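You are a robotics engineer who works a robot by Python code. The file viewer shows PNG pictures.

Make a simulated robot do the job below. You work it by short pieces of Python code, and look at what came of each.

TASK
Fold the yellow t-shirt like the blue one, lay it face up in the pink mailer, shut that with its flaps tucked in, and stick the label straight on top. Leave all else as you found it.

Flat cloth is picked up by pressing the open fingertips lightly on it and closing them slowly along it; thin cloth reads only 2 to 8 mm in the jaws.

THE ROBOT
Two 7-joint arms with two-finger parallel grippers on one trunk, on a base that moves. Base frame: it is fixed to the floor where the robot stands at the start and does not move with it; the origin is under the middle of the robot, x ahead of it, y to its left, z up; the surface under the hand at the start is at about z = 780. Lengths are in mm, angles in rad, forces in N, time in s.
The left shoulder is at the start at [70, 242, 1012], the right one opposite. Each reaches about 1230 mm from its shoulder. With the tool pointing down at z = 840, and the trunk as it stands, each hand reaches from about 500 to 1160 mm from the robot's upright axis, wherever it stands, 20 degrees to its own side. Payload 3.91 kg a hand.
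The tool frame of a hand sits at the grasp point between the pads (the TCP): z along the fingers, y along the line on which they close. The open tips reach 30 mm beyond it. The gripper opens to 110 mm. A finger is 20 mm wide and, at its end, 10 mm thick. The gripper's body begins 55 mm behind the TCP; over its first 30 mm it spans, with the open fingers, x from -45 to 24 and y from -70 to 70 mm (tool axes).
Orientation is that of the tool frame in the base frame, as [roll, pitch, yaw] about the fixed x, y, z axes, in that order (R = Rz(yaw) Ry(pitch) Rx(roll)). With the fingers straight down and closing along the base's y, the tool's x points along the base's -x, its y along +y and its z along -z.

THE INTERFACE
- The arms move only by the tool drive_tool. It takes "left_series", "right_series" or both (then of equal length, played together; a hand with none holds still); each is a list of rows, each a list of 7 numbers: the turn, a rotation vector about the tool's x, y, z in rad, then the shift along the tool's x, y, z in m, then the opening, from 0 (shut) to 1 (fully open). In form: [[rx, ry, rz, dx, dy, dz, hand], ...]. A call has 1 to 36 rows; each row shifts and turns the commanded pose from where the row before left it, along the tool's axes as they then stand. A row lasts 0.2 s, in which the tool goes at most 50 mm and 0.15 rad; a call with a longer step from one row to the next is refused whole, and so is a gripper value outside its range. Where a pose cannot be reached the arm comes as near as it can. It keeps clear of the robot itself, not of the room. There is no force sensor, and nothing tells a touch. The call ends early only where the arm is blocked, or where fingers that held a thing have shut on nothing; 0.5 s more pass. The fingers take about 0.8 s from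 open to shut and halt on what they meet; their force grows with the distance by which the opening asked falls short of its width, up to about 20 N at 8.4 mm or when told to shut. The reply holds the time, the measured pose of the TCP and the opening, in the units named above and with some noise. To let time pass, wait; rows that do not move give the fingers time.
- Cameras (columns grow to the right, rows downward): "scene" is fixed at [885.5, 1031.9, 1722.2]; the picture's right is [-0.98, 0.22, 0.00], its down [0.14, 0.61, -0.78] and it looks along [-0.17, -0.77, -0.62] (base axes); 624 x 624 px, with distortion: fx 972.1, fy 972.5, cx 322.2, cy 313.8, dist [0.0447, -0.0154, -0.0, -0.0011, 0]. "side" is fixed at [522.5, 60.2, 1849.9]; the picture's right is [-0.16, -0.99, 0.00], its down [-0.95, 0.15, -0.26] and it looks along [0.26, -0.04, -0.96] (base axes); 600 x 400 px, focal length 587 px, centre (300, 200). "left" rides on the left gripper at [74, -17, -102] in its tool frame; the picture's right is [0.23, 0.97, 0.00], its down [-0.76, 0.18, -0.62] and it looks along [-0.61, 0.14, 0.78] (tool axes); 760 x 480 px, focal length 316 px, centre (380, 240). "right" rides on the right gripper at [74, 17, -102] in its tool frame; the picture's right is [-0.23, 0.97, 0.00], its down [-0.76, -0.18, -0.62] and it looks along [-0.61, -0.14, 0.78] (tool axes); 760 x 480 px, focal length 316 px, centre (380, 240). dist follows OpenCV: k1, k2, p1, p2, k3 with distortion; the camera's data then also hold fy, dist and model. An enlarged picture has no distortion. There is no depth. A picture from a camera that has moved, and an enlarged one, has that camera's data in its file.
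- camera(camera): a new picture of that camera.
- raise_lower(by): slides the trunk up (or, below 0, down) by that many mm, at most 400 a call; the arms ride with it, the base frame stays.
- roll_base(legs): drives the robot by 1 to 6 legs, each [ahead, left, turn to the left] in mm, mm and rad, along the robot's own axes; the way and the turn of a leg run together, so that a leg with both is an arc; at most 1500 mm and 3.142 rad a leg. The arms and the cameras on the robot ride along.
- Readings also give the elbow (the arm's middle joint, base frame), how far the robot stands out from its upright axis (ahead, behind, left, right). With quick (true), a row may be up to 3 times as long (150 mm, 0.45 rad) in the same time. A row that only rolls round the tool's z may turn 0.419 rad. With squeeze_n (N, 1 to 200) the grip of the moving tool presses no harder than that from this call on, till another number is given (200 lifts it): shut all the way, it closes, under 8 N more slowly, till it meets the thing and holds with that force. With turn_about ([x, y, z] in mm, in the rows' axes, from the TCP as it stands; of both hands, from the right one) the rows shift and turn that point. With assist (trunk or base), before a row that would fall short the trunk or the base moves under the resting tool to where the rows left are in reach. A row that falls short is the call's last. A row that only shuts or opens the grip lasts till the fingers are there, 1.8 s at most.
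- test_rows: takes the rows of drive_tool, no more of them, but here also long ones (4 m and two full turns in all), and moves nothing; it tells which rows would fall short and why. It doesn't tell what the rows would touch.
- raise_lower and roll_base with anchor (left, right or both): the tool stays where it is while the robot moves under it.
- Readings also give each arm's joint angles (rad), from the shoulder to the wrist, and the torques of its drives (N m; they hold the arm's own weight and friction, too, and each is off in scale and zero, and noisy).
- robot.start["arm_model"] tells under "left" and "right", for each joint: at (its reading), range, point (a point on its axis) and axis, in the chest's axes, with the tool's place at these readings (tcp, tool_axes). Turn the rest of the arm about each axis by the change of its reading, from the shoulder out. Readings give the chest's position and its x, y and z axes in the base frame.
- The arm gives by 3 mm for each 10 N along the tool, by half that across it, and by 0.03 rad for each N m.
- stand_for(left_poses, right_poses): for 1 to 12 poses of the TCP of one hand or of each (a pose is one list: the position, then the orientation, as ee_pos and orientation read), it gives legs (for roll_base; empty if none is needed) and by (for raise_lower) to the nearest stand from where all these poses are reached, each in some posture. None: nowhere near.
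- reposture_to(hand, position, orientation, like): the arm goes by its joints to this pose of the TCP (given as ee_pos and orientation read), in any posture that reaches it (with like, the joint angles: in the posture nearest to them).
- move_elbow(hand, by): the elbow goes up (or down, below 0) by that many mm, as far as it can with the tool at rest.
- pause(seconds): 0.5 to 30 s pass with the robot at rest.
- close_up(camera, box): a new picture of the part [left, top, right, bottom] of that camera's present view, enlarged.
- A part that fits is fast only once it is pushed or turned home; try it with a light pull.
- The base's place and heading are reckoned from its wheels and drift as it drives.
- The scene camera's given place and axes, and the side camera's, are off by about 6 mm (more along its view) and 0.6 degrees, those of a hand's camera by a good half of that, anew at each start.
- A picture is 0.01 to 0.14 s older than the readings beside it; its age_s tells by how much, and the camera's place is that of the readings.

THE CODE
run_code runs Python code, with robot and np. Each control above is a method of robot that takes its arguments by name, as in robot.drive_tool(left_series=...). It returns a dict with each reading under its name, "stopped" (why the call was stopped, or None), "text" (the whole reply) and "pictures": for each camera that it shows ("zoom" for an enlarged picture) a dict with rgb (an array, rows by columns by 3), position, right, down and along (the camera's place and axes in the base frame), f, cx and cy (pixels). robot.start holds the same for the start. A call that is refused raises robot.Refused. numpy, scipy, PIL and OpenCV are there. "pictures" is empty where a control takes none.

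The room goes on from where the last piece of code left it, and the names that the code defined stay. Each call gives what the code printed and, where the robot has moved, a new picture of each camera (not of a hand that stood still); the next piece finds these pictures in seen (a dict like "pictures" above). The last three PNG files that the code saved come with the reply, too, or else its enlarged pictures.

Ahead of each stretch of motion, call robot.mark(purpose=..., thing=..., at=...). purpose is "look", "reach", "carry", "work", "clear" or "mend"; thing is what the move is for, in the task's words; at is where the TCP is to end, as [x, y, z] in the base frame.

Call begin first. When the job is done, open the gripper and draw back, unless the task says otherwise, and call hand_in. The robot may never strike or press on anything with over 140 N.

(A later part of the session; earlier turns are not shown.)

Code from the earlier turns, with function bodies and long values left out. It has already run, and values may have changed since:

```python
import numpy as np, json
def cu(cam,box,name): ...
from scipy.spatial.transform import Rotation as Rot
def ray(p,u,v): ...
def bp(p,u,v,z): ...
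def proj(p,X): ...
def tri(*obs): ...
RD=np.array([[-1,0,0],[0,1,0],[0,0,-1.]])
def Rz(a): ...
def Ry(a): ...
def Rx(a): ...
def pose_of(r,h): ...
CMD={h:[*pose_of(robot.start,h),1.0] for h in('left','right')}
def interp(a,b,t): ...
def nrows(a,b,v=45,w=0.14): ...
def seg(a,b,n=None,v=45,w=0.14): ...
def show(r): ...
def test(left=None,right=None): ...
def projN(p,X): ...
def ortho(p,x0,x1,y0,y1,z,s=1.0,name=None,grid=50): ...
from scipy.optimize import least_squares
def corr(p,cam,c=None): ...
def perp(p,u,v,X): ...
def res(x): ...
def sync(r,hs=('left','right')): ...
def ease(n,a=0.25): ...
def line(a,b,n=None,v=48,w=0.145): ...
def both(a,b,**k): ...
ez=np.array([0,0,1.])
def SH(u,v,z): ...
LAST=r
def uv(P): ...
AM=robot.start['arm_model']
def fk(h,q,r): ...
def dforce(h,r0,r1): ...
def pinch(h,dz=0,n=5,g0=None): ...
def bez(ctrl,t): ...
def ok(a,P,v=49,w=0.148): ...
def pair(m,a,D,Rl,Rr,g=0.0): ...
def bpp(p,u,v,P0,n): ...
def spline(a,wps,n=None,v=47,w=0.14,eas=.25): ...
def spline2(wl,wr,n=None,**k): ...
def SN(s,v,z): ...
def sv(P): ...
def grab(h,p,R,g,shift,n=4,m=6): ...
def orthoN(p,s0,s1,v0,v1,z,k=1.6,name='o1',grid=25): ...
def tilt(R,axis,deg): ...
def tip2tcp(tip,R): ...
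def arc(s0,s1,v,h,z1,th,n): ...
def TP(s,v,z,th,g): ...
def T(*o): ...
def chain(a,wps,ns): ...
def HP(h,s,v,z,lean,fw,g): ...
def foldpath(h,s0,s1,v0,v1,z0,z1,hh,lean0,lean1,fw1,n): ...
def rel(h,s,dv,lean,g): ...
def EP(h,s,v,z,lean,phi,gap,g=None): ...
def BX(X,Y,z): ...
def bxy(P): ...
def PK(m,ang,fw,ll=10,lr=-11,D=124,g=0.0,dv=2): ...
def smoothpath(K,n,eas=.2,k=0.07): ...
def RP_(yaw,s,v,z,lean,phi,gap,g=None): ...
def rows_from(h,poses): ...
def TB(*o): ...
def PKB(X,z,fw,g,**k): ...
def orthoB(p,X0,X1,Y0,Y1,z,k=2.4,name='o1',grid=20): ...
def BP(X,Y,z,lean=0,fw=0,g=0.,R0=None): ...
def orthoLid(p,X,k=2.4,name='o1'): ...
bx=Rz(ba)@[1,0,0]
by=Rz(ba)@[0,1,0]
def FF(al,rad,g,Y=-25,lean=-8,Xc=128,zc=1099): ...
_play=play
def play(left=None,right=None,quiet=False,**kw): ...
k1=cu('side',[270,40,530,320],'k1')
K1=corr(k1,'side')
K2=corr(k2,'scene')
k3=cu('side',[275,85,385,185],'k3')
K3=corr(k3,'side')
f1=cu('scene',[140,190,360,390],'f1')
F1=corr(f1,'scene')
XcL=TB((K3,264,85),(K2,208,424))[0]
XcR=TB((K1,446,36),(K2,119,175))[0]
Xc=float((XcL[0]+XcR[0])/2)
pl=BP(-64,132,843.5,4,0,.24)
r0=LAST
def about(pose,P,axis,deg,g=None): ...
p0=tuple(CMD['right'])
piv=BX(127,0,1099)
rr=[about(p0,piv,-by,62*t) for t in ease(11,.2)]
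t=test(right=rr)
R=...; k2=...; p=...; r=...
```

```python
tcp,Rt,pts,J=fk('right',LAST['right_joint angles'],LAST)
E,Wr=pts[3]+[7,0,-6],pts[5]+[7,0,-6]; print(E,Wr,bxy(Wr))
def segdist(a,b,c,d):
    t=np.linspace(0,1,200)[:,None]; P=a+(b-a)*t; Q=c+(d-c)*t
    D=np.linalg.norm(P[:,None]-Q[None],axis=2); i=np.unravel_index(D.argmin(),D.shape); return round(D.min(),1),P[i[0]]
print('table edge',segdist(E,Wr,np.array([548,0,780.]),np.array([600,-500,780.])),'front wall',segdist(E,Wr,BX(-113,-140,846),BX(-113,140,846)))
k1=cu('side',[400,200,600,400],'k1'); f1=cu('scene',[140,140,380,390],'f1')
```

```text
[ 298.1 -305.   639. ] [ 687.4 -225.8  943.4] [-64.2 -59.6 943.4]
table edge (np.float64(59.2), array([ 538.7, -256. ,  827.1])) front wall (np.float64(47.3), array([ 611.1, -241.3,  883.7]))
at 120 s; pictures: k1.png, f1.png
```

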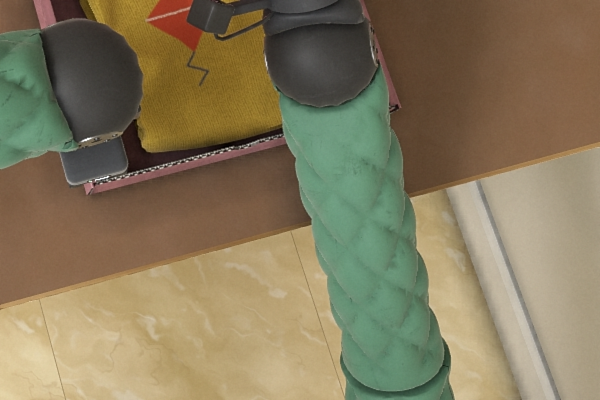

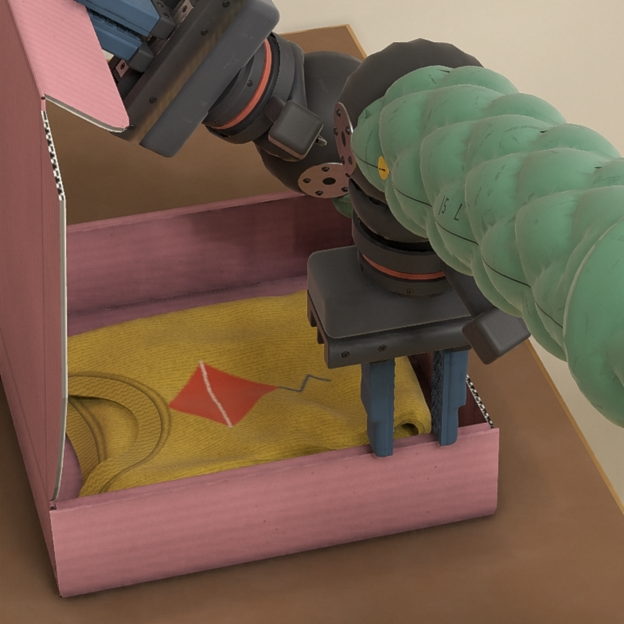

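```python
p0=tuple(CMD['right']); tip=p0[0]+30*p0[1][:,2]; piv=tip+25*p0[1][:,2]
rr=[]
for a,g,w in[(-3,.12,0),(-9,.2,0),(-16,.27,1),(-23,.3,4),(-30,.3,8)]:
    q=about(p0,piv,-by,a,g); rr.append((q[0]-w*q[1][:,2],q[1],g))
t=test(right=rr)
if 'every row' in t['text']:
    robot.mark(purpose='clear',thing='mailer front flap',at=rr[-1][0].tolist())
    r=play(right=rr,squeeze_n=200); print(r['right_elbow'],r['right_joint torques'])
    k2=cu('scene',[80,30,300,250],'k2')
```

```text
every row is in reach
left [672.  -32.3 876.6] err [1.3 0.6 3.2] rot err 0.005 gap 26.8 q [1.967, -0.049, -1.895, 1.536, 1.99, -1.187, -0.03]
right [ 811.3 -188.9 1090.9] err [0.5 1.1 1.7] rot err 0.011 gap 33.5 q [0.538, 0.885, -0.031, 2.035, -2.473, 0.628, -1.223]
t 121.6 stopped None
[278.0, -381.0, 735.0] [25.48, 29.56, 15.12, 3.87, -0.32, -0.71, -0.23]
at 122 s; pictures: scene, right, side, k2.png
```

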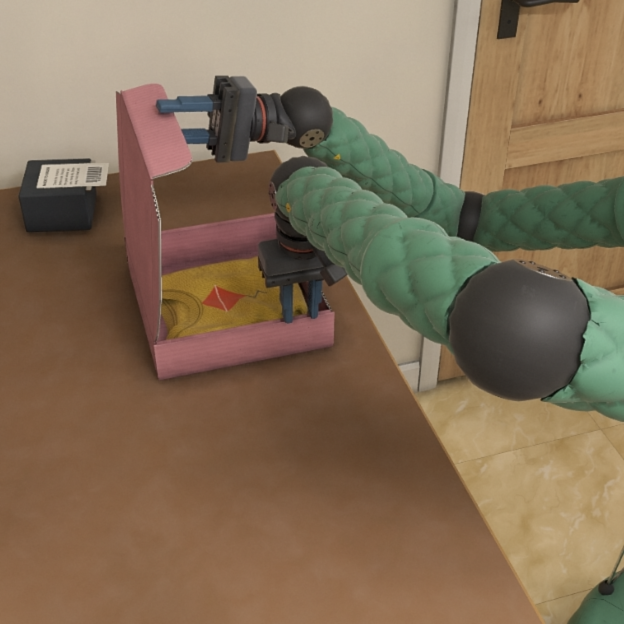

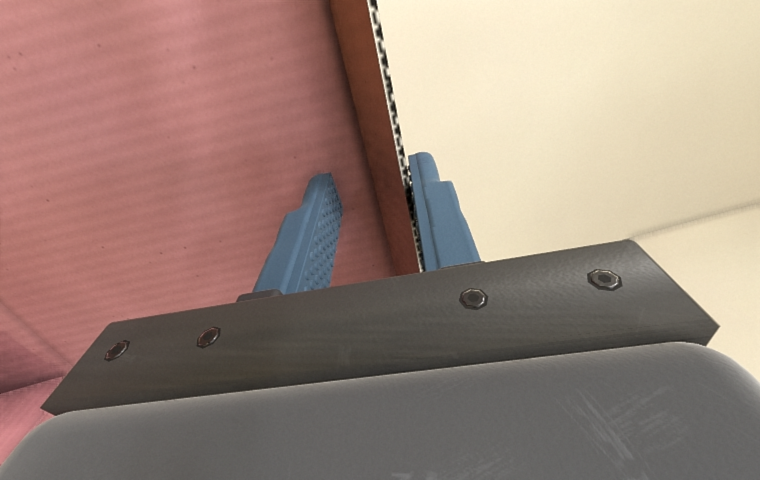

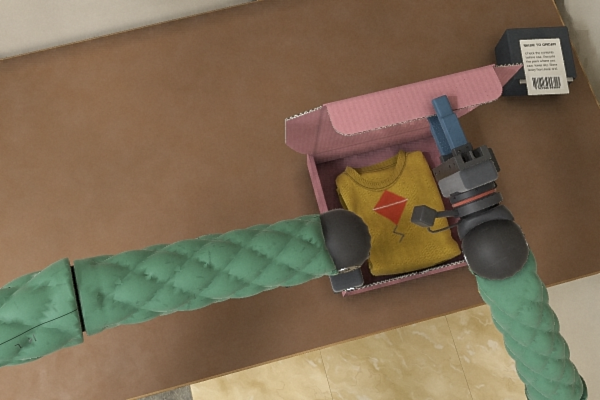

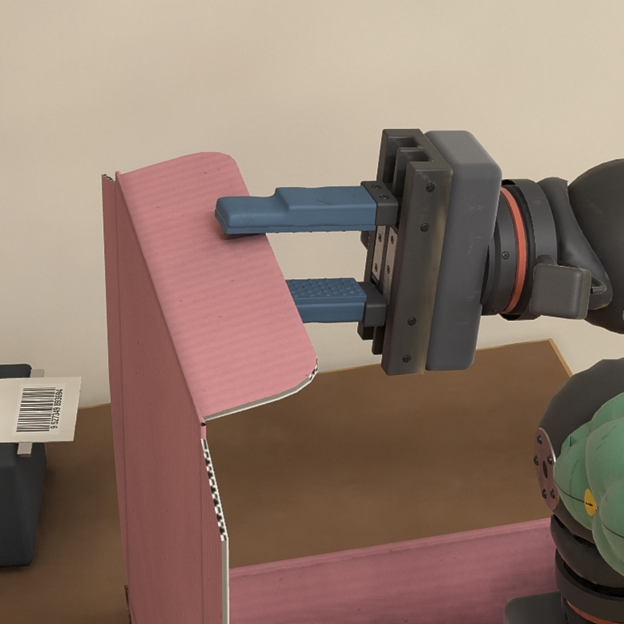

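```python
p0=tuple(CMD['right'])
rr=[]
for a,w,Y in[(-7,6,0),(-15,20,-3),(-23,38,-12),(-31,50,-30),(-38,55,-55)]:
    q=about(p0,piv,-by,a,.3); rr.append((q[0]-w*q[1][:,2]+Y*by,q[1],.3))
t=test(right=rr)
if 'every row' in t['text']:
    r=play(right=rr); print(r['right_elbow'])
    robot.mark(purpose='mend',thing='right elbow',at=CMD['right'][0].tolist())
    r=robot.move_elbow(hand='right',by=1120-r['right_elbow'][2]); LAST=r; show(r); print(r['right_elbow'])
    k2=cu('scene',[80,30,300,250],'k2'); k3=cu('side',[275,70,385,185],'k3'); f1=cu('scene',[140,190,360,390],'f1')
```

```text
every row is in reach
left [672.3 -32.7 876.4] err [1.6 0.2 3. ] rot err 0.004 gap 26.8 q [1.967, -0.049, -1.895, 1.538, 1.99, -1.187, -0.03]
right [ 775.6 -255.5 1156.1] err [0.4 0.1 0.8] rot err 0.007 gap 33.2 q [0.941, 1.127, -0.23, 1.897, -1.925, 1.307, -1.269]
t 123.1 stopped None
[285.0, -449.0, 900.0]
left [672.2 -32.3 876.5] err [1.5 0.6 3.1] rot err 0.004 gap 26.8 q [1.969, -0.049, -1.899, 1.536, 1.993, -1.183, -0.031]
right [ 775.7 -254.9 1156.4] err [0.5 0.7 1.1] rot err 0.011 gap 33.2 q [2.545, 1.372, -2.192, 1.897, -1.646, 0.789, -1.136]
t 128.0 stopped None
[165.0, -488.0, 1113.0]
at 128 s; pictures: scene, right, side, k2.png, k3.png, f1.png
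```

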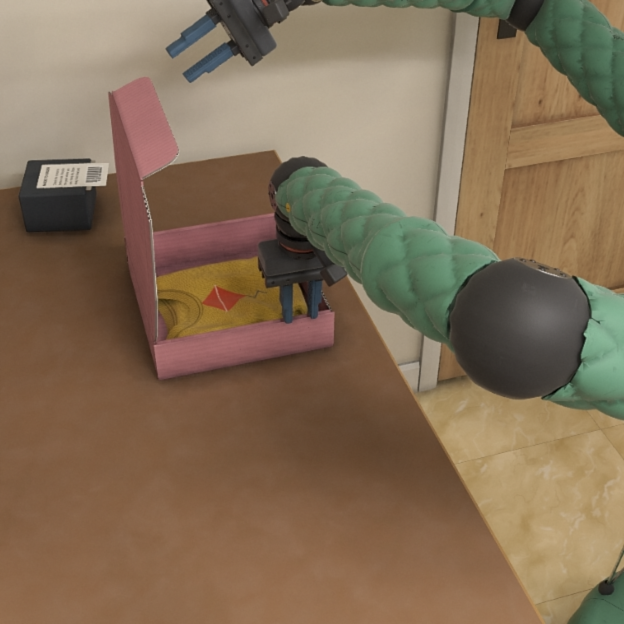

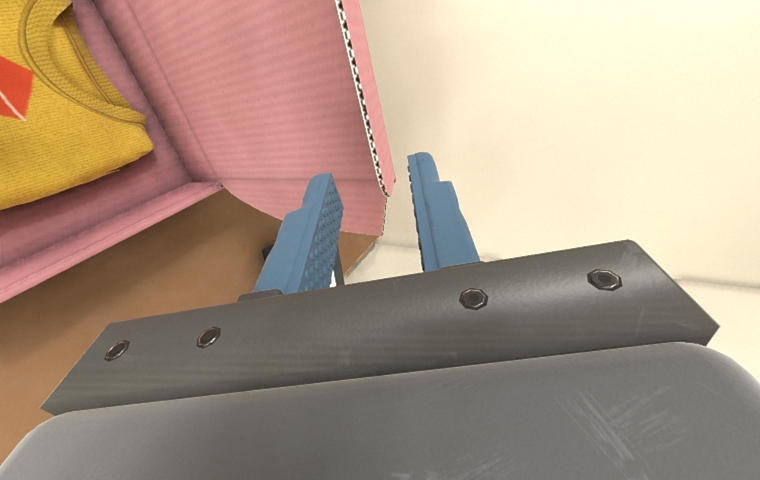

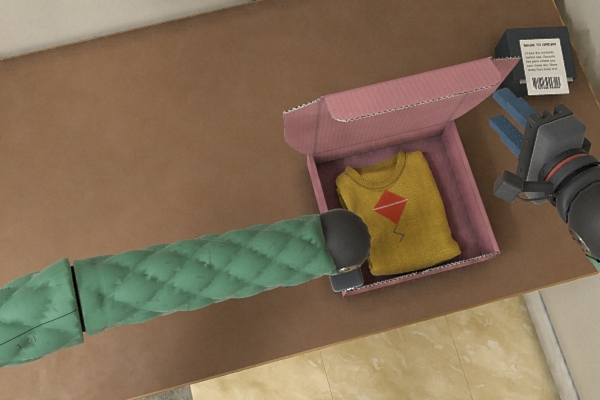

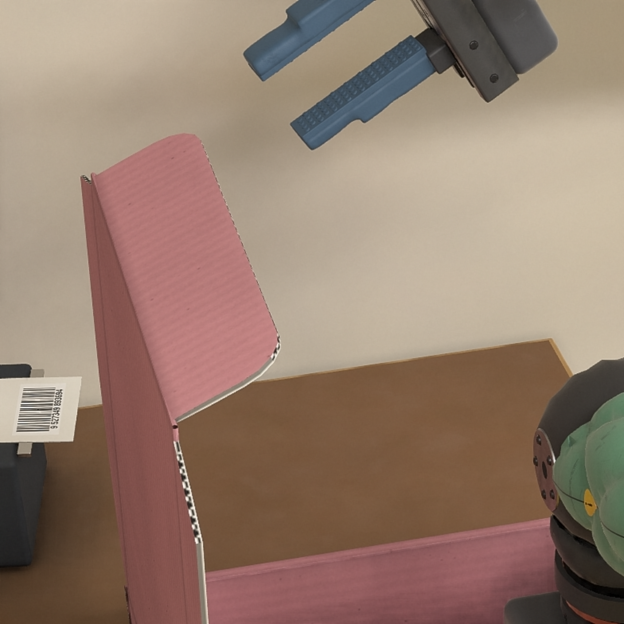

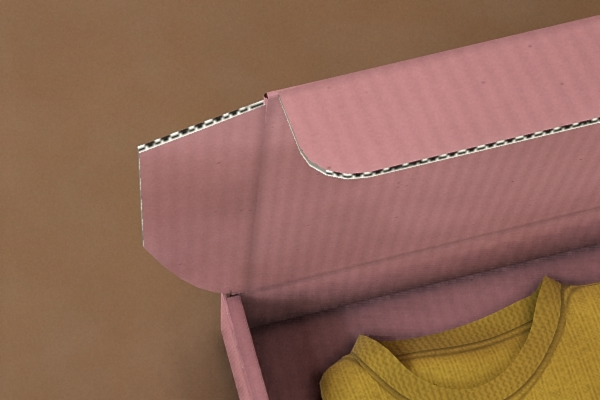

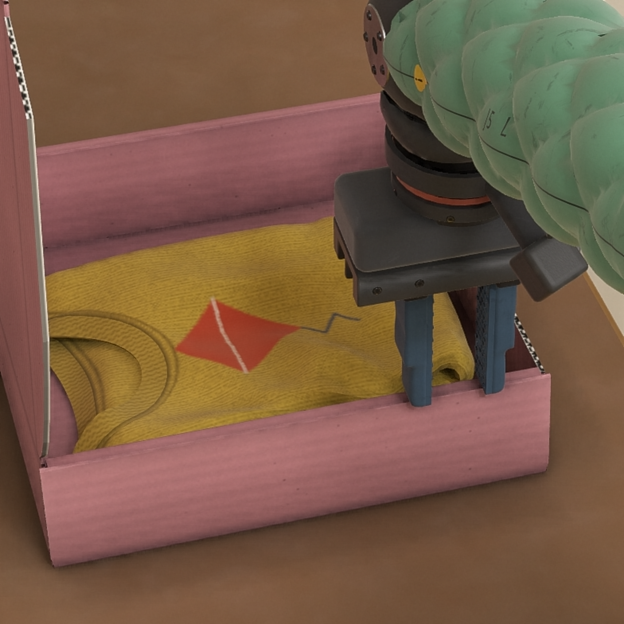

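```python
K2,K3,F1=corr(k2,'scene'),corr(k3,'side'),corr(f1,'scene')
k4=cu('side',[410,45,540,145],'k4'); K4=corr(k4,'side')
k5=cu('side',[320,220,520,320],'k5'); K5=corr(k5,'side')
Rc=corr(seen['right'],'right')
print('lidL',TB((K3,266,94),(K2,175,425)),'flapL',TB((K3,139,148),(K2,199,541)),'BL',TB((K3,221,294),(F1,42,467)))
```

```text
lidL (array([ 136.7,  123.6, 1099.6]), [0.2, 0.2]) flapL (array([ 137.9,  176.7, 1073.6]), [0.3, 0.3]) BL (array([147.4, 136.9, 847.9]), [0.4, 0.4])
at 128 s; pictures: k4.png, k5.png
```

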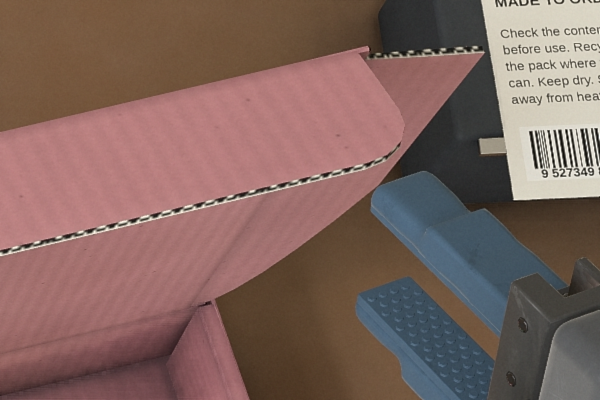

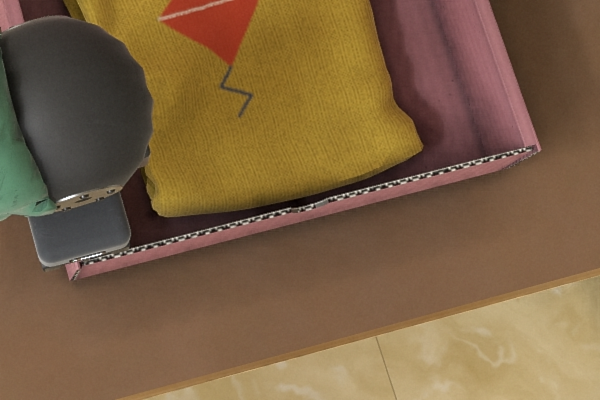

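```python
print('lidR',TB((K4,366,48),(K2,93,175)),'flapR',TB((K4,484,49),(K2,83,178),(Rc,382,235)))
cs=dict(BL=bp(K3,221,294,847),BR=bp(K4,216,299,847),FL=bp(K5,70,280,847),FR=bp(K5,540,151,847))
for k_,v in cs.items(): print(k_,bxy(v))
print('FL tri',TB((K5,70,280),(F1,551,374)),'notch',bxy(bp(K5,310,207,842)),bxy(bp(K5,290,210,845)),bxy(bp(K5,332,198,845)))
print('front wall top',bxy(bp(K5,150,246,845)),bxy(bp(K5,480,160,845)))
print('flap tip',TB((K3,335,175),(K2,278,352)))
```

```text
lidR (array([ 136.7, -129.7, 1098.8]), [0.3, 0.3]) flapR (array([ 137.7, -184.9, 1072.3]), [0.2, 0.9, 0.8])
BL [147.4 137.  847. ]
BR [ 146.3 -142.8  847. ]
FL [-116.2  141.8  847. ]
FR [-111.9 -141.   847. ]
FL tri (array([-113.5,  140.6,  847.7]), [3.0, 3.0]) notch [-109.7   -3.7  842. ] [-108.8    8.7  845. ] [-108.1  -16.8  845. ]
front wall top [-108.7   92.2  845. ] [-108.2 -106.4  845. ]
flap tip (array([  87.5,  109.7, 1119.9]), [0.4, 0.4])
at 128 s; pictures: none, as the robot has not moved
```

```python
BC=BX(17.5,-3.3,0); ba=4.85; bx=Rz(ba)@[1,0,0]; by=Rz(ba)@[0,1,0]; RY=Rz(ba-90)@RD
HX,HZ=128.5,848.
def LP(th,r,d,Y):
    t=np.radians(th); return BX(HX-r*np.cos(t)-d*np.sin(t),Y,HZ+r*np.sin(t)-d*np.cos(t))
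def predict(h,poses,r=None,verbose=True):
    r=r or LAST; q=np.array(r[h+'_joint angles']); off=np.array(r[h+'_ee_pos'])-fk(h,q,r)[0]; rng=np.array(AM[h]['range']); out=[]; prev=tuple(CMD[h])
    for P in poses:
        for S_ in seg(prev,P,v=15,w=.06):
            for it in range(3):
                tcp,Rt,pts,J=fk(h,q,r); e=np.r_[(S_[0]-off-tcp)/1000,Rot.from_matrix(S_[1]@Rt.T).as_rotvec()]
                q=q+J.T@np.linalg.solve(J@J.T+1e-5*np.eye(6),e)
        prev=P; tcp,Rt,pts,J=fk(h,q,r); out.append((q.copy(),pts[3]+off,pts[5]+off,np.minimum(q-rng[:,0],rng[:,1]-q)))
    if verbose:
        m=np.array([o[3] for o in out]); print(h,'min margins',np.round(m.min(0),2).tolist(),'min|q6|',round(min(abs(o[0][5]) for o in out),2),'elbow z min',round(min(o[1][2] for o in out)),'y min',round(min(o[1][1] for o in out)),'end q',np.round(out[-1][0],2).tolist(),'elbow',out[-1][1],'wrist',out[-1][2])
    return out
def PAD(h,P,lam,fw,back=0,low=0):
    """closed fingers; P lies on their inner side face, `back` mm from the tip, `low` mm under the middle"""
    sg=1 if h=='left' else -1; R=BP(0,0,0,sg*lam,fw)[1]
    ydn=R[:,1]*(-1 if R[2,1]>0 else 1)
    tip=np.array(P)+sg*10*R[:,0]+back*R[:,2]-low*ydn
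    return (tip2tcp(tip,R),R,0.0)
def EDGE(h,th,al,out=0,lam=18,fw=55):
    sg=1 if h=='left' else -1; a=np.radians(al)
    return PAD(h,LP(th,190,54.7*np.sin(a),sg*(126.3+54.7*np.cos(a)+1.5*np.sin(a)+out)),lam,fw,back=23,low=10)
def FACE(h,th,al,lam=24,fw=50,r=184,d=34,out=0):
    sg=1 if h=='left' else -1
    return PAD(h,LP(th,r,d,sg*(127.8+d/np.tan(np.radians(al))+out)),lam,fw)
app={}
app['left']=spline(CMD['left'],[BP(-75,150,905,8,8,0),BP(10,225,1010,16,40,0),EDGE('left',88,0,out=34),EDGE('left',88,0,out=7)])
app['right']=spline(CMD['right'],[BP(55,-190,1100,-16,57,0),EDGE('right',88,0,out=40),EDGE('right',88,0,out=7)],n=len(app['left']))
plan={}
for h in app:
    plan[h]=[EDGE(h,80,4),EDGE(h,79,30),EDGE(h,78,60),FACE(h,75,99),FACE(h,55,99),FACE(h,35,99,fw=47),FACE(h,19,99,fw=45)]
    predict(h,app[h]+plan[h])
    print(np.array([bxy(p[0]+30*p[1][:,2]) for p in app[h]+plan[h]]).round(0).tolist())
t=test(left=app['left']+plan['left'],right=app['right']+plan['right'])
```

```text
left min margins [0.7, 0.36, 0.48, 0.63, 0.88, 0.83, 2.37] min|q6| 0.82 elbow z min 1215 y min 460 end q [2.1, -0.01, -2.03, 1.89, 0.94, -0.93, 0.63] elbow [ 549.7  473.3 1267.5] wrist [ 550.1   41.1 1015. ]
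[[-80.0, 139.0, 858.0], [-75.0, 147.0, 888.0], [-60.0, 162.0, 919.0], [-40.0, 180.0, 946.0], [-21.0, 198.0, 971.0], [3.0, 213.0, 995.0], [36.0, 221.0, 1011.0], [80.0, 221.0, 1021.0], [123.0, 215.0, 1028.0], [148.0, 205.0, 1032.0], [148.0, 190.0, 1032.0], [118.0, 183.0, 1028.0], [92.0, 177.0, 1023.0], [69.0, 157.0, 1018.0], [51.0, 132.0, 1014.0], [-2.0, 132.0, 977.0], [-39.0, 132.0, 923.0], [-54.0, 132.0, 873.0]]
right min margins [0.43, 0.95, 0.28, 0.61, 1.27, 1.16, 1.12] min|q6| 0.69 elbow z min 986 y min -511 end q [2.34, 1.62, -2.29, 1.9, -1.23, 0.83, -1.66] elbow [ 100.4 -511.   985.6] wrist [ 587.5 -399.4 1014.9]
[[32.0, -98.0, 1138.0], [36.0, -116.0, 1130.0], [43.0, -143.0, 1119.0], [52.0, -164.0, 1108.0], [66.0, -183.0, 1095.0], [82.0, -197.0, 1081.0], [104.0, -208.0, 1064.0], [123.0, -210.0, 1050.0], [143.0, -212.0, 1036.0], [148.0, -200.0, 1032.0], [148.0, -190.0, 1032.0], [118.0, -183.0, 1028.0], [92.0, -177.0, 1023.0], [69.0, -157.0, 1018.0], [51.0, -132.0, 1014.0], [-2.0, -132.0, 977.0], [-39.0, -132.0, 923.0], [-54.0, -132.0, 873.0]]
every row is in reach
at 128 s; pictures: scene, side
```

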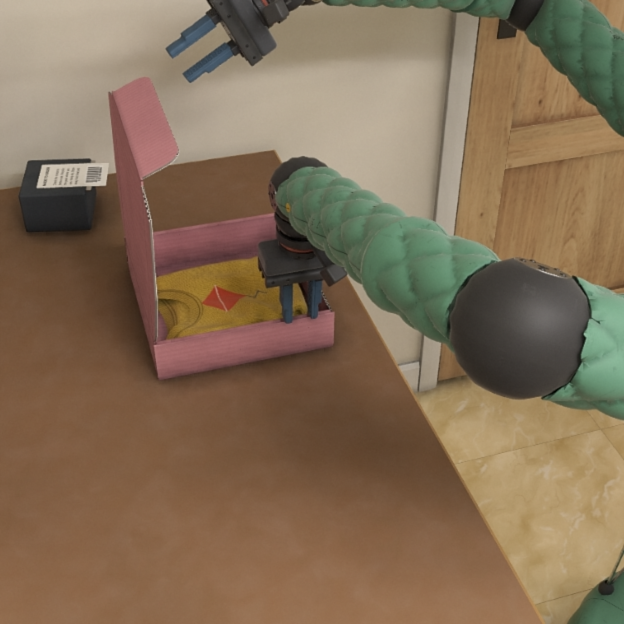

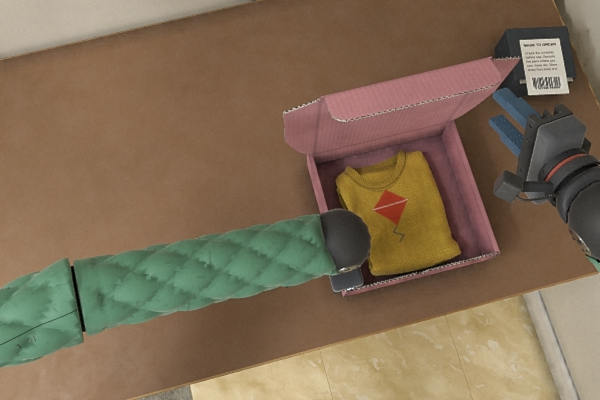

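```python
robot.mark(purpose='reach',thing='mailer side flaps',at=app['right'][-1][0].tolist())
r=play(left=app['left'],right=app['right']); print(r['left_elbow'],r['right_elbow'])
f1=cu('left',[280,80,500,240],'f1'); f2=cu('right',[260,80,480,240],'f2')
```

```text
left [ 871.3   47.4 1051.8] err [0.1 0.5 3.7] rot err 0.008 gap 0.0 q [2.211, 0.082, -2.077, 1.595, 1.115, -0.827, 0.223]
right [ 905.1 -351.8 1051. ] err [ 0.1 -0.7  2.9] rot err 0.011 gap 0.0 q [2.175, 1.23, -2.087, 1.438, -1.018, 0.703, -1.822]
t 131.2 stopped None
[513.0, 534.0, 1321.0] [255.0, -463.0, 1117.0]
at 131 s; pictures: scene, right, left, side, f1.png, f2.png
```

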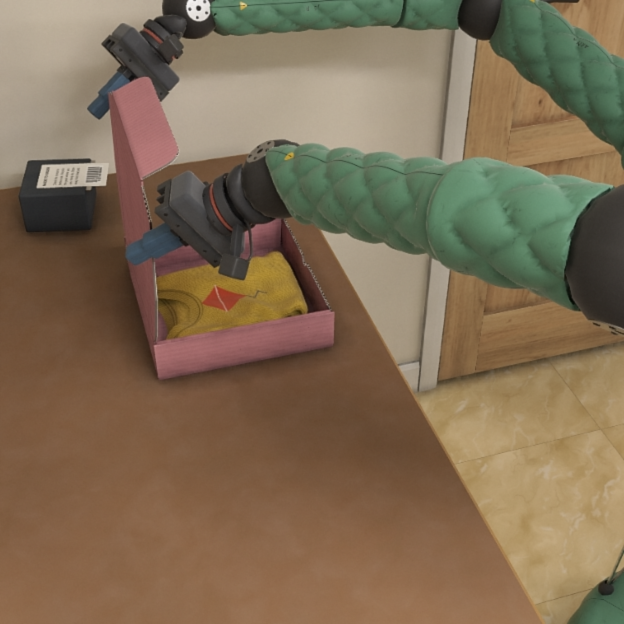

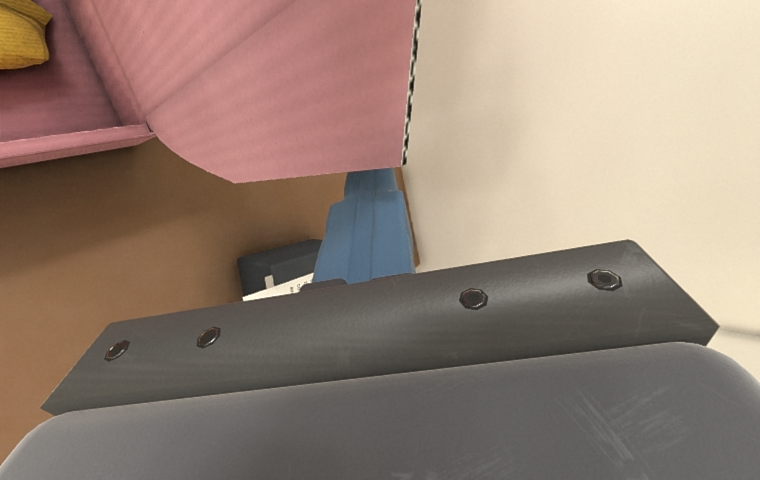

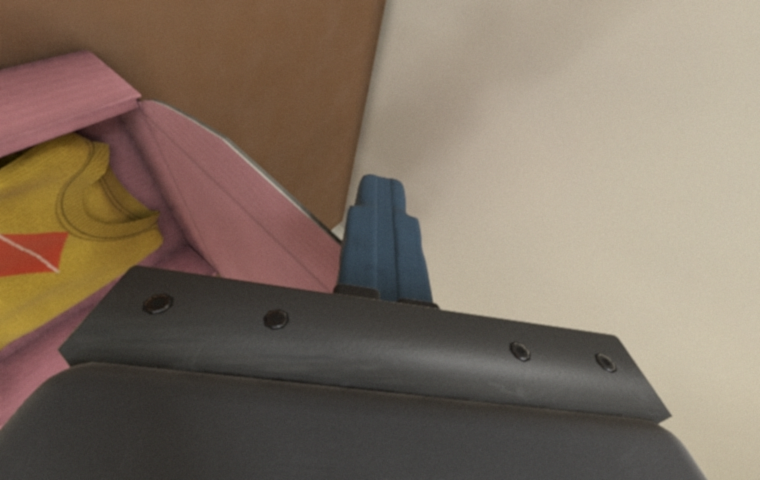

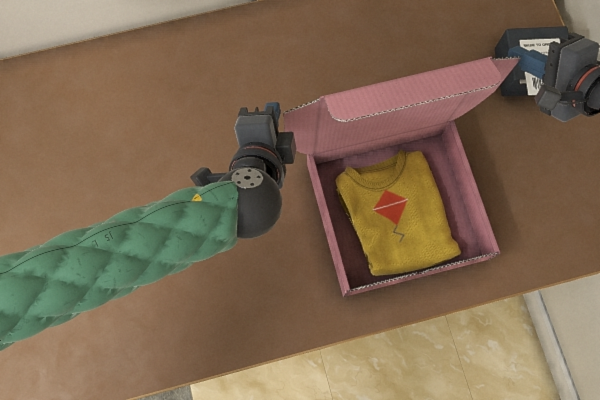

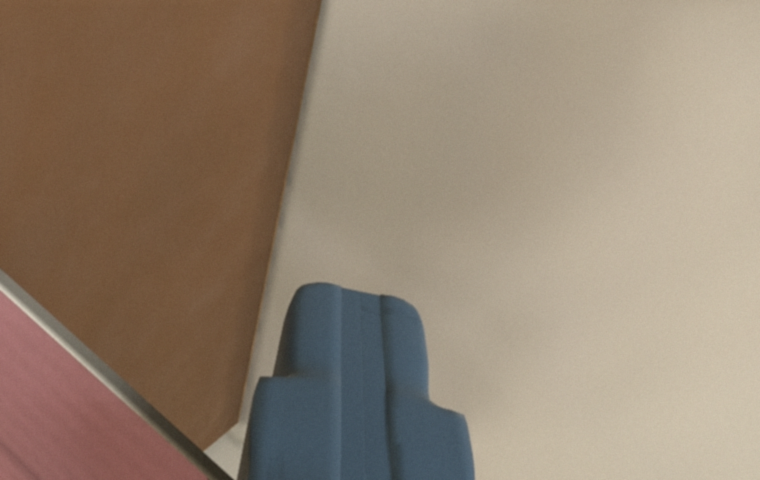

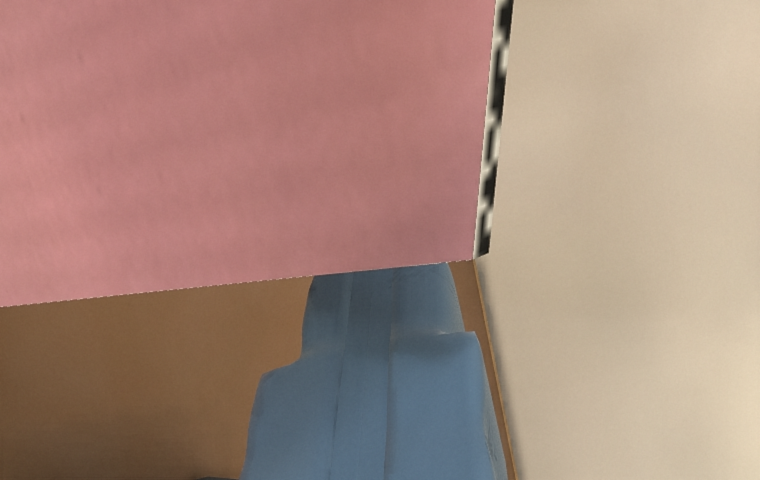

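```python
sync(LAST)
S={h:[EDGE(h,88,0,out=2),EDGE(h,86,1,out=-.5),EDGE(h,83,3,out=-1),EDGE(h,80,7,out=-1),EDGE(h,79,15,out=-1),EDGE(h,78.5,25,out=-1),EDGE(h,78,35,out=-1),EDGE(h,78,45,out=-1)] for h in('left','right')}
robot.mark(purpose='work',thing='mailer side flaps',at=FACE('right',19,99,fw=45)[0].tolist())
r0=LAST; r=play(left=S['left'],right=S['right'])
for h in S: print(h,dforce(h,r0,r))
k1=cu('side',[260,40,560,240],'k1')
```

```text
left [ 801.8   19.3 1037.8] err [-0.9  1.3  1.8] rot err 0.005 gap 0.0 q [2.243, 0.045, -2.056, 1.707, 1.077, -0.911, 0.353]
right [ 831.8 -337.1 1038.4] err [-0.8 -2.9  2.4] rot err 0.006 gap 0.0 q [2.26, 1.368, -2.121, 1.642, -1.166, 0.714, -1.682]
t 133.3 stopped None
left [-1.9  3.   5.2]
right [-11.5 -10.5   8.9]
at 133 s; pictures: scene, right, left, side, k1.png
```

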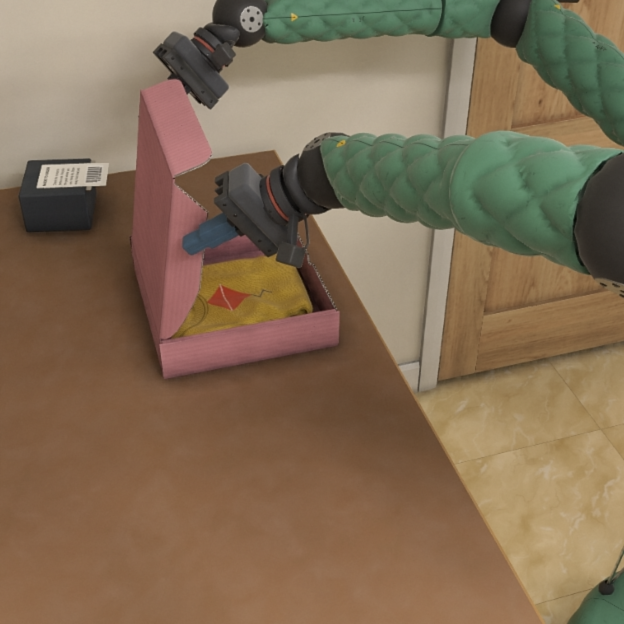

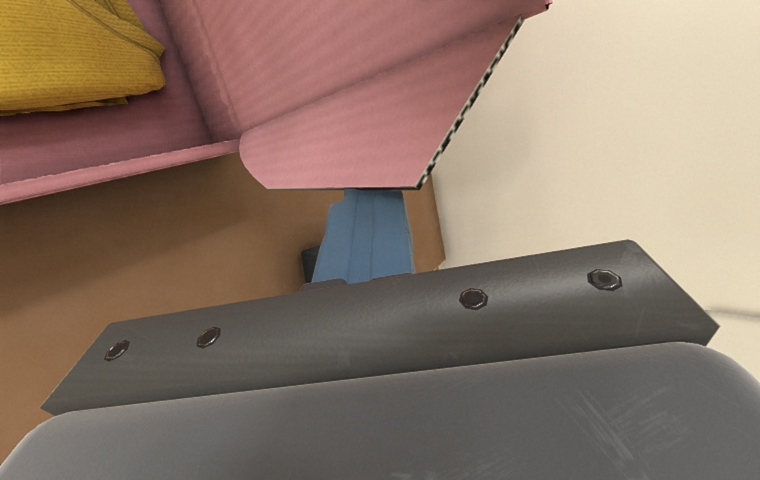

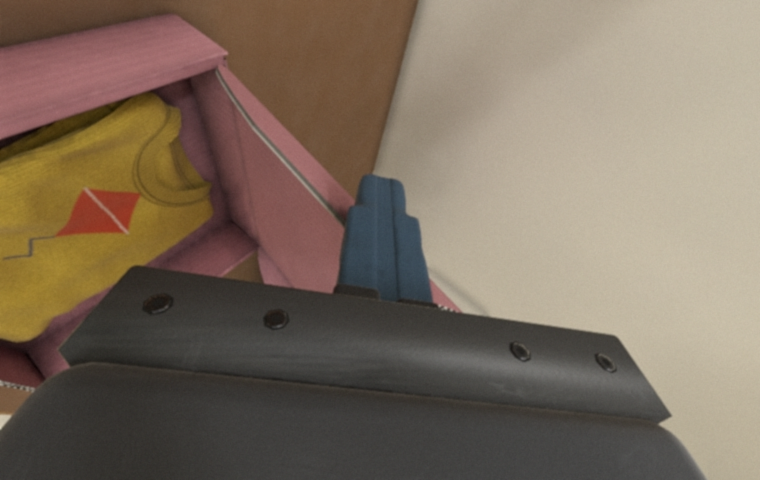

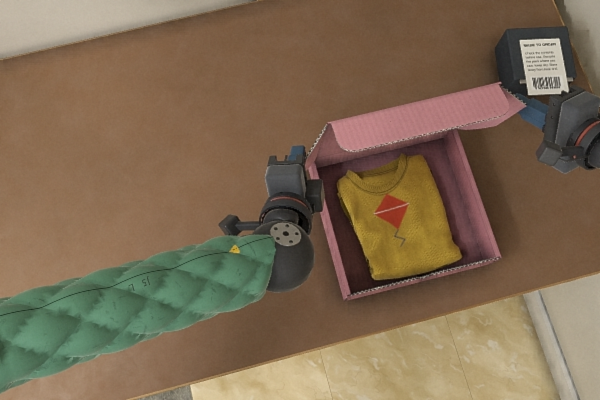

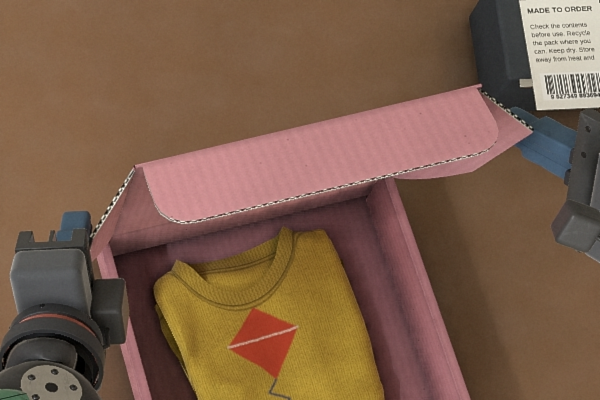

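```python
K1=corr(k1,'side'); Sc=corr(seen['scene'],'scene'); Dc=corr(seen['side'],'side'); Lc,Rc=corr(seen['left'],'left'),corr(seen['right'],'right')
print('lidL',TB((K1,136,165),(Sc,174,178)),'lidR',TB((K1,481,86),(Sc,141,90),(Rc,549,3)))
print('flapR tip',TB((K1,532,129),(Rc,419,188)),'flapL tip',TB((K1,91,237),(Sc,207,212)))
print('BL',TB((Lc,227,54),(Sc,160,344)),'BR',bxy(bp(K1,394,177,847)),'FL',TB((Sc,339,310),(Dc,343,299)),'FR',bxy(bp(Dc,502,258,847)))
```

```text
lidL (array([  79.9,  126.2, 1095.7]), [0.8, 0.8]) lidR (array([  79.4, -127.2, 1095.1]), [0.3, 0.1, 0.3])
flapR tip (array([  50.5, -167.6, 1063.1]), [0.6, 0.6]) flapL tip (array([  48.1,  166.2, 1064.4]), [0.2, 0.2])
BL (array([122.4, 136.2, 843.7]), [0.2, 0.2]) BR [ 111.2 -139.1  847. ] FL (array([-136.4,  146. ,  852.1]), [1.9, 1.9]) FR [-137.1 -138.8  847. ]
at 133 s; pictures: none, as the robot has not moved
```

```python
BC=BX(-8.5,-0.4,0)
S={h:[EDGE(h,80,53,out=-1,lam=19),EDGE(h,79,61,out=-1,lam=20,fw=54),FACE(h,77.5,72,lam=21,fw=53),FACE(h,76,82,lam=22,fw=52),FACE(h,74,91,lam=23,fw=51),FACE(h,72,98),FACE(h,68,100),FACE(h,63,100),FACE(h,58,100),FACE(h,55,100)] for h in('left','right')}
print(np.array([bxy(p[0]+30*p[1][:,2]) for p in [tuple(CMD['left'])]+S['left']]).round(0).tolist())
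r=play(left=S['left'],right=S['right'])
k1=cu('scene',[120,130,380,390],'k1'); f1=cu('left',[100,0,460,240],'f1'); f2=cu('right',[150,40,510,280],'f2')
```

```text
[[86.0, 168.0, 1020.0], [79.0, 161.0, 1021.0], [71.0, 155.0, 1019.0], [58.0, 148.0, 1018.0], [54.0, 142.0, 1016.0], [48.0, 136.0, 1013.0], [42.0, 132.0, 1010.0], [31.0, 131.0, 1003.0], [18.0, 131.0, 994.0], [5.0, 131.0, 983.0], [-2.0, 131.0, 977.0]]
left [720.9 -22.5 995.4] err [0.3 0.6 1.2] rot err 0.009 gap 0.0 q [2.208, 0.021, -1.995, 1.819, 1.03, -0.913, 0.489]
right [ 744.6 -308.7  994.9] err [-0.2 -0.4  0.7] rot err 0.007 gap 0.0 q [2.244, 1.522, -2.075, 1.824, -1.161, 0.826, -1.663]
t 135.8 stopped None
at 136 s; pictures: scene, right, left, side, k1.png, f1.png, f2.png
```

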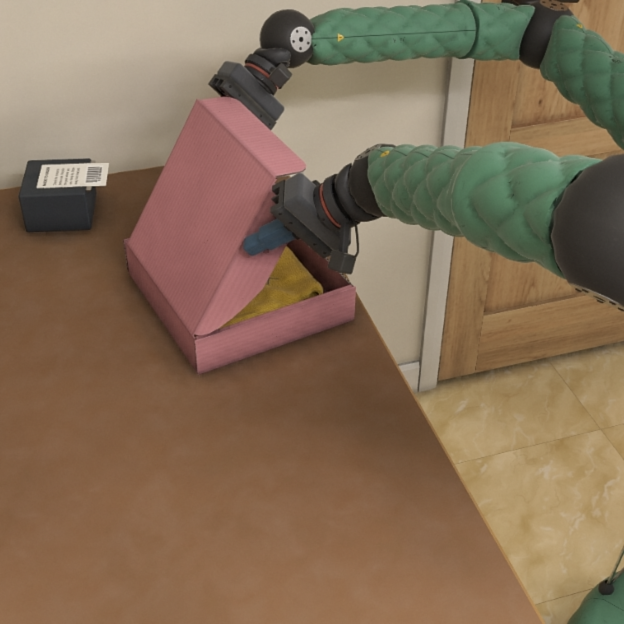

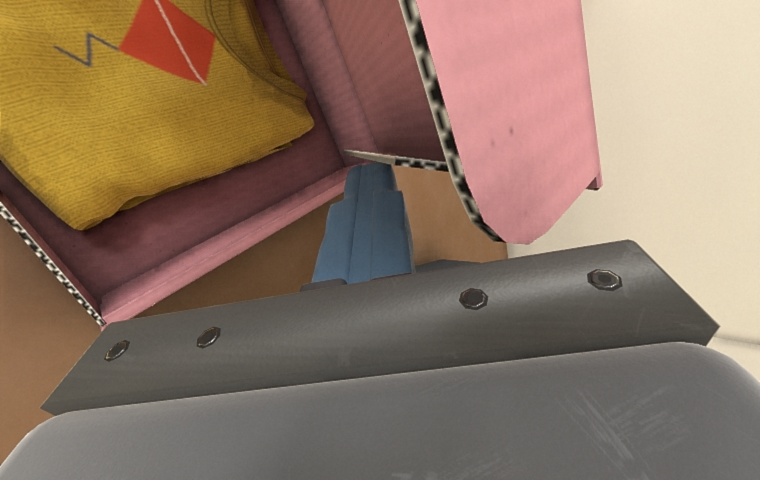

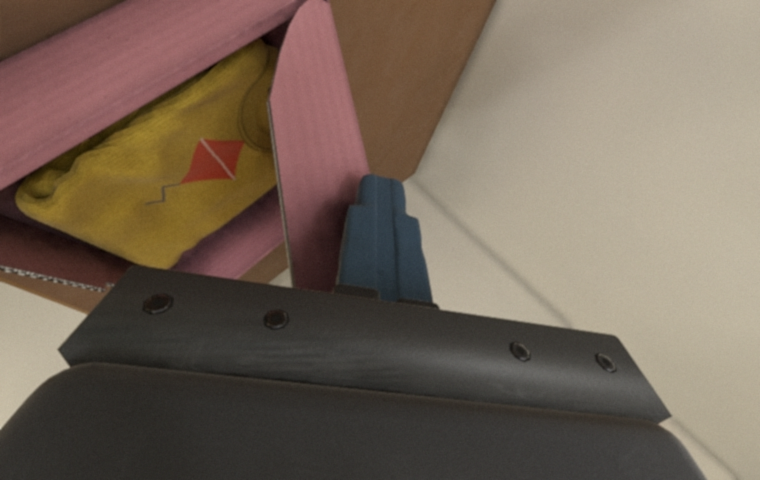

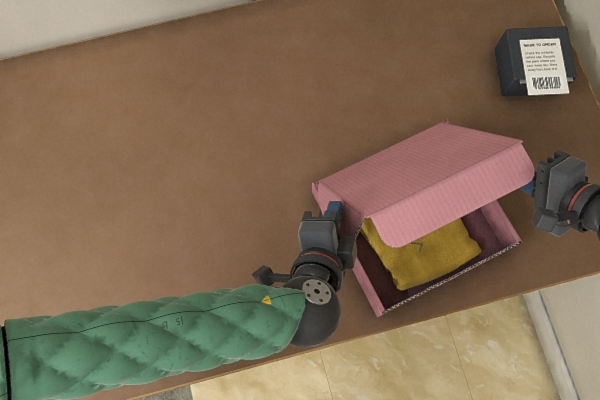

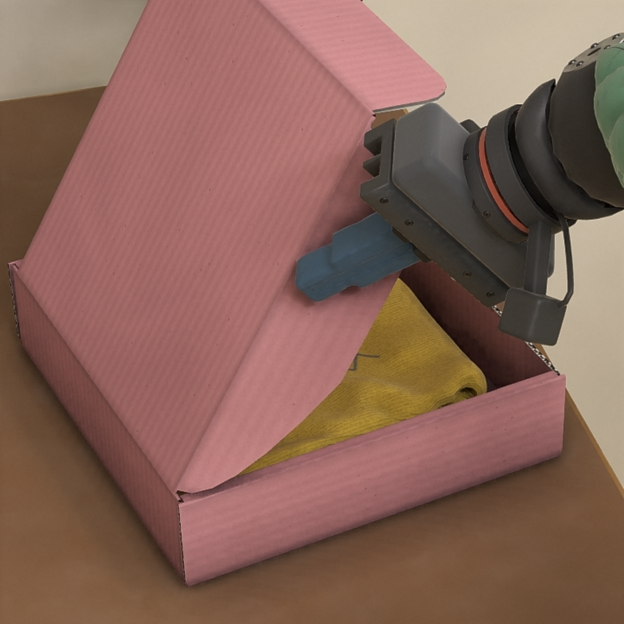

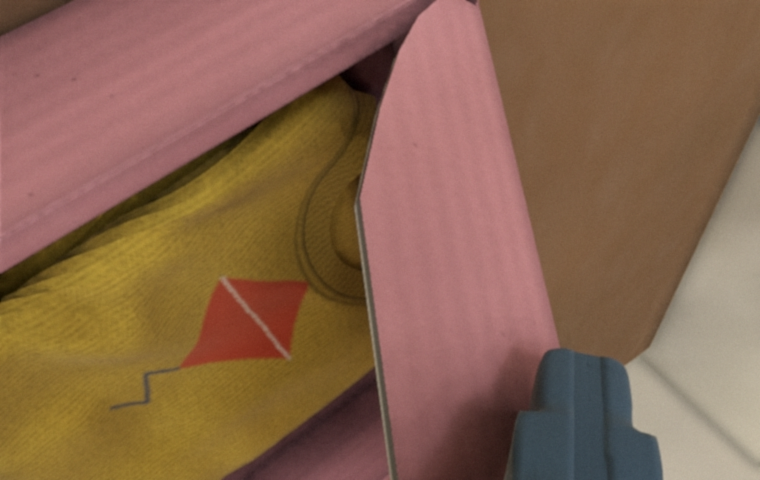

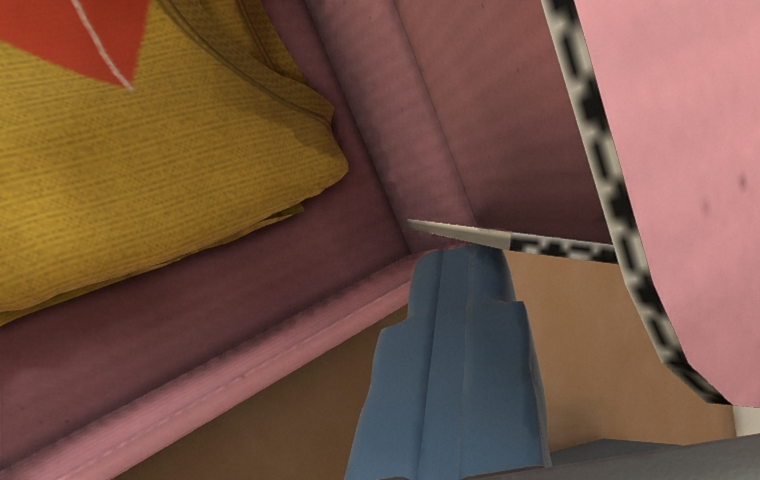

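```python
K1=corr(k1,'scene'); Sc=corr(seen['scene'],'scene'); Dc=corr(seen['side'],'side'); Lc,Rc=corr(seen['left'],'left'),corr(seen['right'],'right')
k2=cu('side',[295,110,575,330],'k2'); K2=corr(k2,'side')
k3=cu('side',[295,170,415,270],'k3'); k4=cu('side',[470,125,580,215],'k4')
for h in('left','right'):
    p,R=pose_of(LAST,h); print(h,'tip',bxy(p+30*R[:,2]))
```

```text
left tip [ -1.3 131.6 977.9]
right tip [  -1.9 -131.2  977.5]
at 136 s; pictures: k2.png, k3.png, k4.png
```

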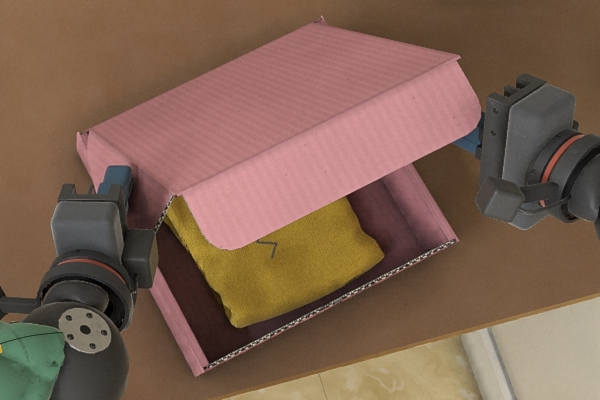

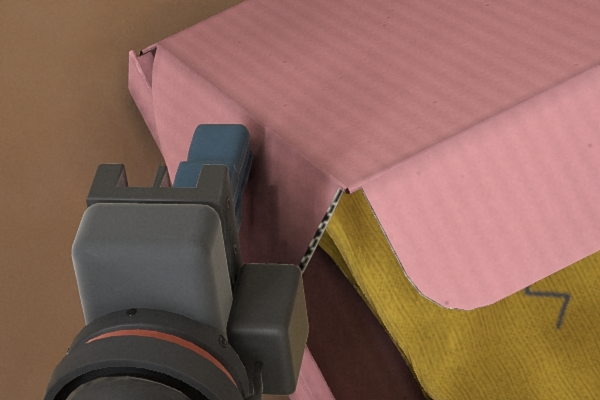

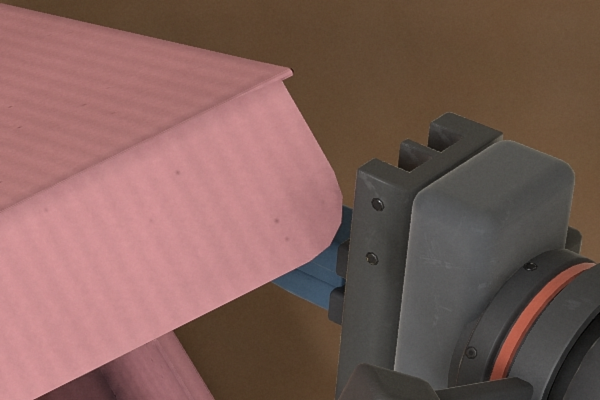

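```python
K3,K4=corr(k3,'side'),corr(k4,'side'); F1,F2=corr(f1,'left'),corr(f2,'right')
def boxpts(x):
    cx,cy,a,th,aL,aR,aF=x; Q=Rz(a); o=np.array([cx,cy,0]); t=np.radians(th)
    def B(X,Y,z): return o+Q@np.array([X,Y,0])+ez*z
    def L(r,d,Y): return B(HX-r*np.cos(t)-d*np.sin(t),Y,HZ+r*np.sin(t)-d*np.cos(t))
    def F(sg,r,w): al=np.radians(aL if sg>0 else aR); return L(r,w*np.sin(al),sg*(126.3+w*np.cos(al)))
    return dict(BL=B(130,140,847),BR=B(130,-140,847),FL=B(-129.5,140,847),FR=B(-129.5,-140,847),BLb=B(130,140,780),FLb=B(-129.5,140,780),
        lidL=L(251.5,0,126.6),lidR=L(251.5,0,-126.6),tipL=F(1,225.5,54.7),tipR=F(-1,225.5,54.7),kneeL=F(1,110,54.7),kneeR=F(-1,110,54.7),
        ffL=L(251+56*np.cos(np.radians(aF)),56*np.sin(np.radians(aF)),105))
def fitbox(obs,x0,prior=None):
    def f(x):
        P=boxpts(x); r=[]
        for n,p,u,v in obs: r+=list(perp(p,u,v,P[n]))
        return np.r_[r,(np.array(x)-x0)*0.01]
    s=least_squares(f,x0,loss='soft_l1'); P=boxpts(s.x)
    print('fit',np.round(s.x,1).tolist(),[(n,round(float(np.linalg.norm(perp(p,u,v,P[n]))),1)) for n,p,u,v in obs]); return s.x
obs=[('BL',K3,130,51),('BR',K2,322,16),('FL',K2,196,377),('FR',K2,459,240),('lidL',K3,345,191),('lidR',K4,293,72),('lidL',K1,375,114),('BL',K1,178,500),('BR',K1,9,264),('FL',K1,566,376),('BLb',K1,187,585),
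     ('kneeL',F1,357,203),('kneeL',K1,340,383),('tipR',F2,511,240),('kneeR',F2,408,221),('ffL',K3,450,309)]
xb=fitbox(obs,[BC[0],BC[1],ba+10,55,100,100,70])
def inlid(x,P):
    cx,cy,a,th=x[:4]; q=Rz(-a)@(np.array(P)-[cx,cy,0]); t=np.radians(th); dx,dz=HX-q[0],q[2]-HZ
    return np.array([dx*np.cos(t)+dz*np.sin(t),dx*np.sin(t)-dz*np.cos(t),q[1]])
for h,sg in(('left',1),('right',-1)):
    p,R=pose_of(LAST,h); T_=p+30*R[:,2]-sg*10*R[:,0]
    print(h,'tip edge r,d,Y',inlid(xb,T_+10*R[:,1]),inlid(xb,T_-10*R[:,1]),'20 back',inlid(xb,T_-20*R[:,2]))
print(BC,boxpts(xb)['FLb'])
```

```text
fit [742.8, -182.5, 16.9, 57.5, 51.4, 116.8, 86.9] [('BL', 1.2), ('BR', 0.3), ('FL', 6.5), ('FR', 1.0), ('lidL', 1.1), ('lidR', 1.8), ('lidL', 1.6), ('BL', 2.8), ('BR', 0.4), ('FL', 1.0), ('BLb', 3.4), ('kneeL', 2.2), ('kneeL', 3.7), ('tipR', 2.2), ('kneeR', 1.1), ('ffL', 3.7)]
left tip edge r,d,Y [163.   -5.1 133.6] [156.7  13.7 136.2] 20 back [176.2   8.2 145.7]
right tip edge r,d,Y [ 190.6   38.9 -105.4] [ 184.3   57.7 -102.7] 20 back [ 205.6   55.1 -109.1]
[ 755.4 -163.8    0. ] [578.1 -86.3 780. ]
at 136 s; pictures: none, as the robot has not moved
```

```python
def lid2w(x,q):
    cx,cy,a,th=x[:4]; t=np.radians(th); r_,d,Y=q
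    return np.array([cx,cy,0])+Rz(a)@np.array([HX-r_*np.cos(t)-d*np.sin(t),Y,HZ+r_*np.sin(t)-d*np.cos(t)])
def setbox(x):
    global BC,ba,bx,by,RY
    BC=np.array([x[0],x[1],0.]); ba=float(x[2]); bx=Rz(ba)@[1,0,0]; by=Rz(ba)@[0,1,0]; RY=Rz(ba-90)@RD
xt=np.array([762,-163,5.0,80.])
C0={};Q0={}
for h,sg in(('left',1),('right',-1)):
    p,R,_=CMD[h]; ydn=R[:,1]*(-1 if R[2,1]>0 else 1)
    c_=p+30*R[:,2]-sg*10*R[:,0]+(9 if h=='left' else -9)*ydn; C0[h]=c_-p; Q0[h]=inlid(xb,c_); print(h,Q0[h])
S={h:[] for h in C0}
for t_ in ease(9,.25):
    x=xb[:4]+(xt-xb[:4])*np.array([t_,t_,t_,min(1,t_*1.15)])
    for h in S: S[h].append((lid2w(x,Q0[h])-C0[h],CMD[h][1],0.0))
setbox(xt)
for dl,dr in[(1,10),(4,24),(16,38),(36,46),(56,50),(64,52)]:
    S['left'].append((lid2w(xt,Q0['left']+[dl*.4,dl*.2,dl])-C0['left'],CMD['left'][1],0.0))
    S['right'].append((lid2w(xt,Q0['right']+[0,0,-dr])-C0['right'],CMD['right'][1],0.0))
print(ok(CMD['left'],S['left']),ok(CMD['right'],S['right']))
t=test(left=S['left'],right=S['right'])
if 'every row' in t['text']:
    robot.mark(purpose='mend',thing='mailer side flaps',at=S['left'][-1][0].tolist())
    r=play(left=S['left'],right=S['right'])
    k1=cu('scene',[100,60,380,390],'k1'); k2=cu('side',[260,50,560,320],'k2')
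```

```text
left [156.4  14.  135.6]
right [ 189.4   40.1 -105. ]
True True
every row is in reach
left [ 801.2   61.8 1044.7] err [ 0.2 -0.4  0.2] rot err 0.003 gap 0.0 q [2.234, 0.171, -2.033, 1.768, 1.127, -0.794, 0.269]
right [ 809.7 -336.6 1035. ] err [-0.1  1.2 -0.6] rot err 0.005 gap 0.0 q [2.244, 1.388, -2.082, 1.621, -1.021, 0.852, -1.775]
t 139.9 stopped None
at 140 s; pictures: scene, right, left, side, k1.png, k2.png
```

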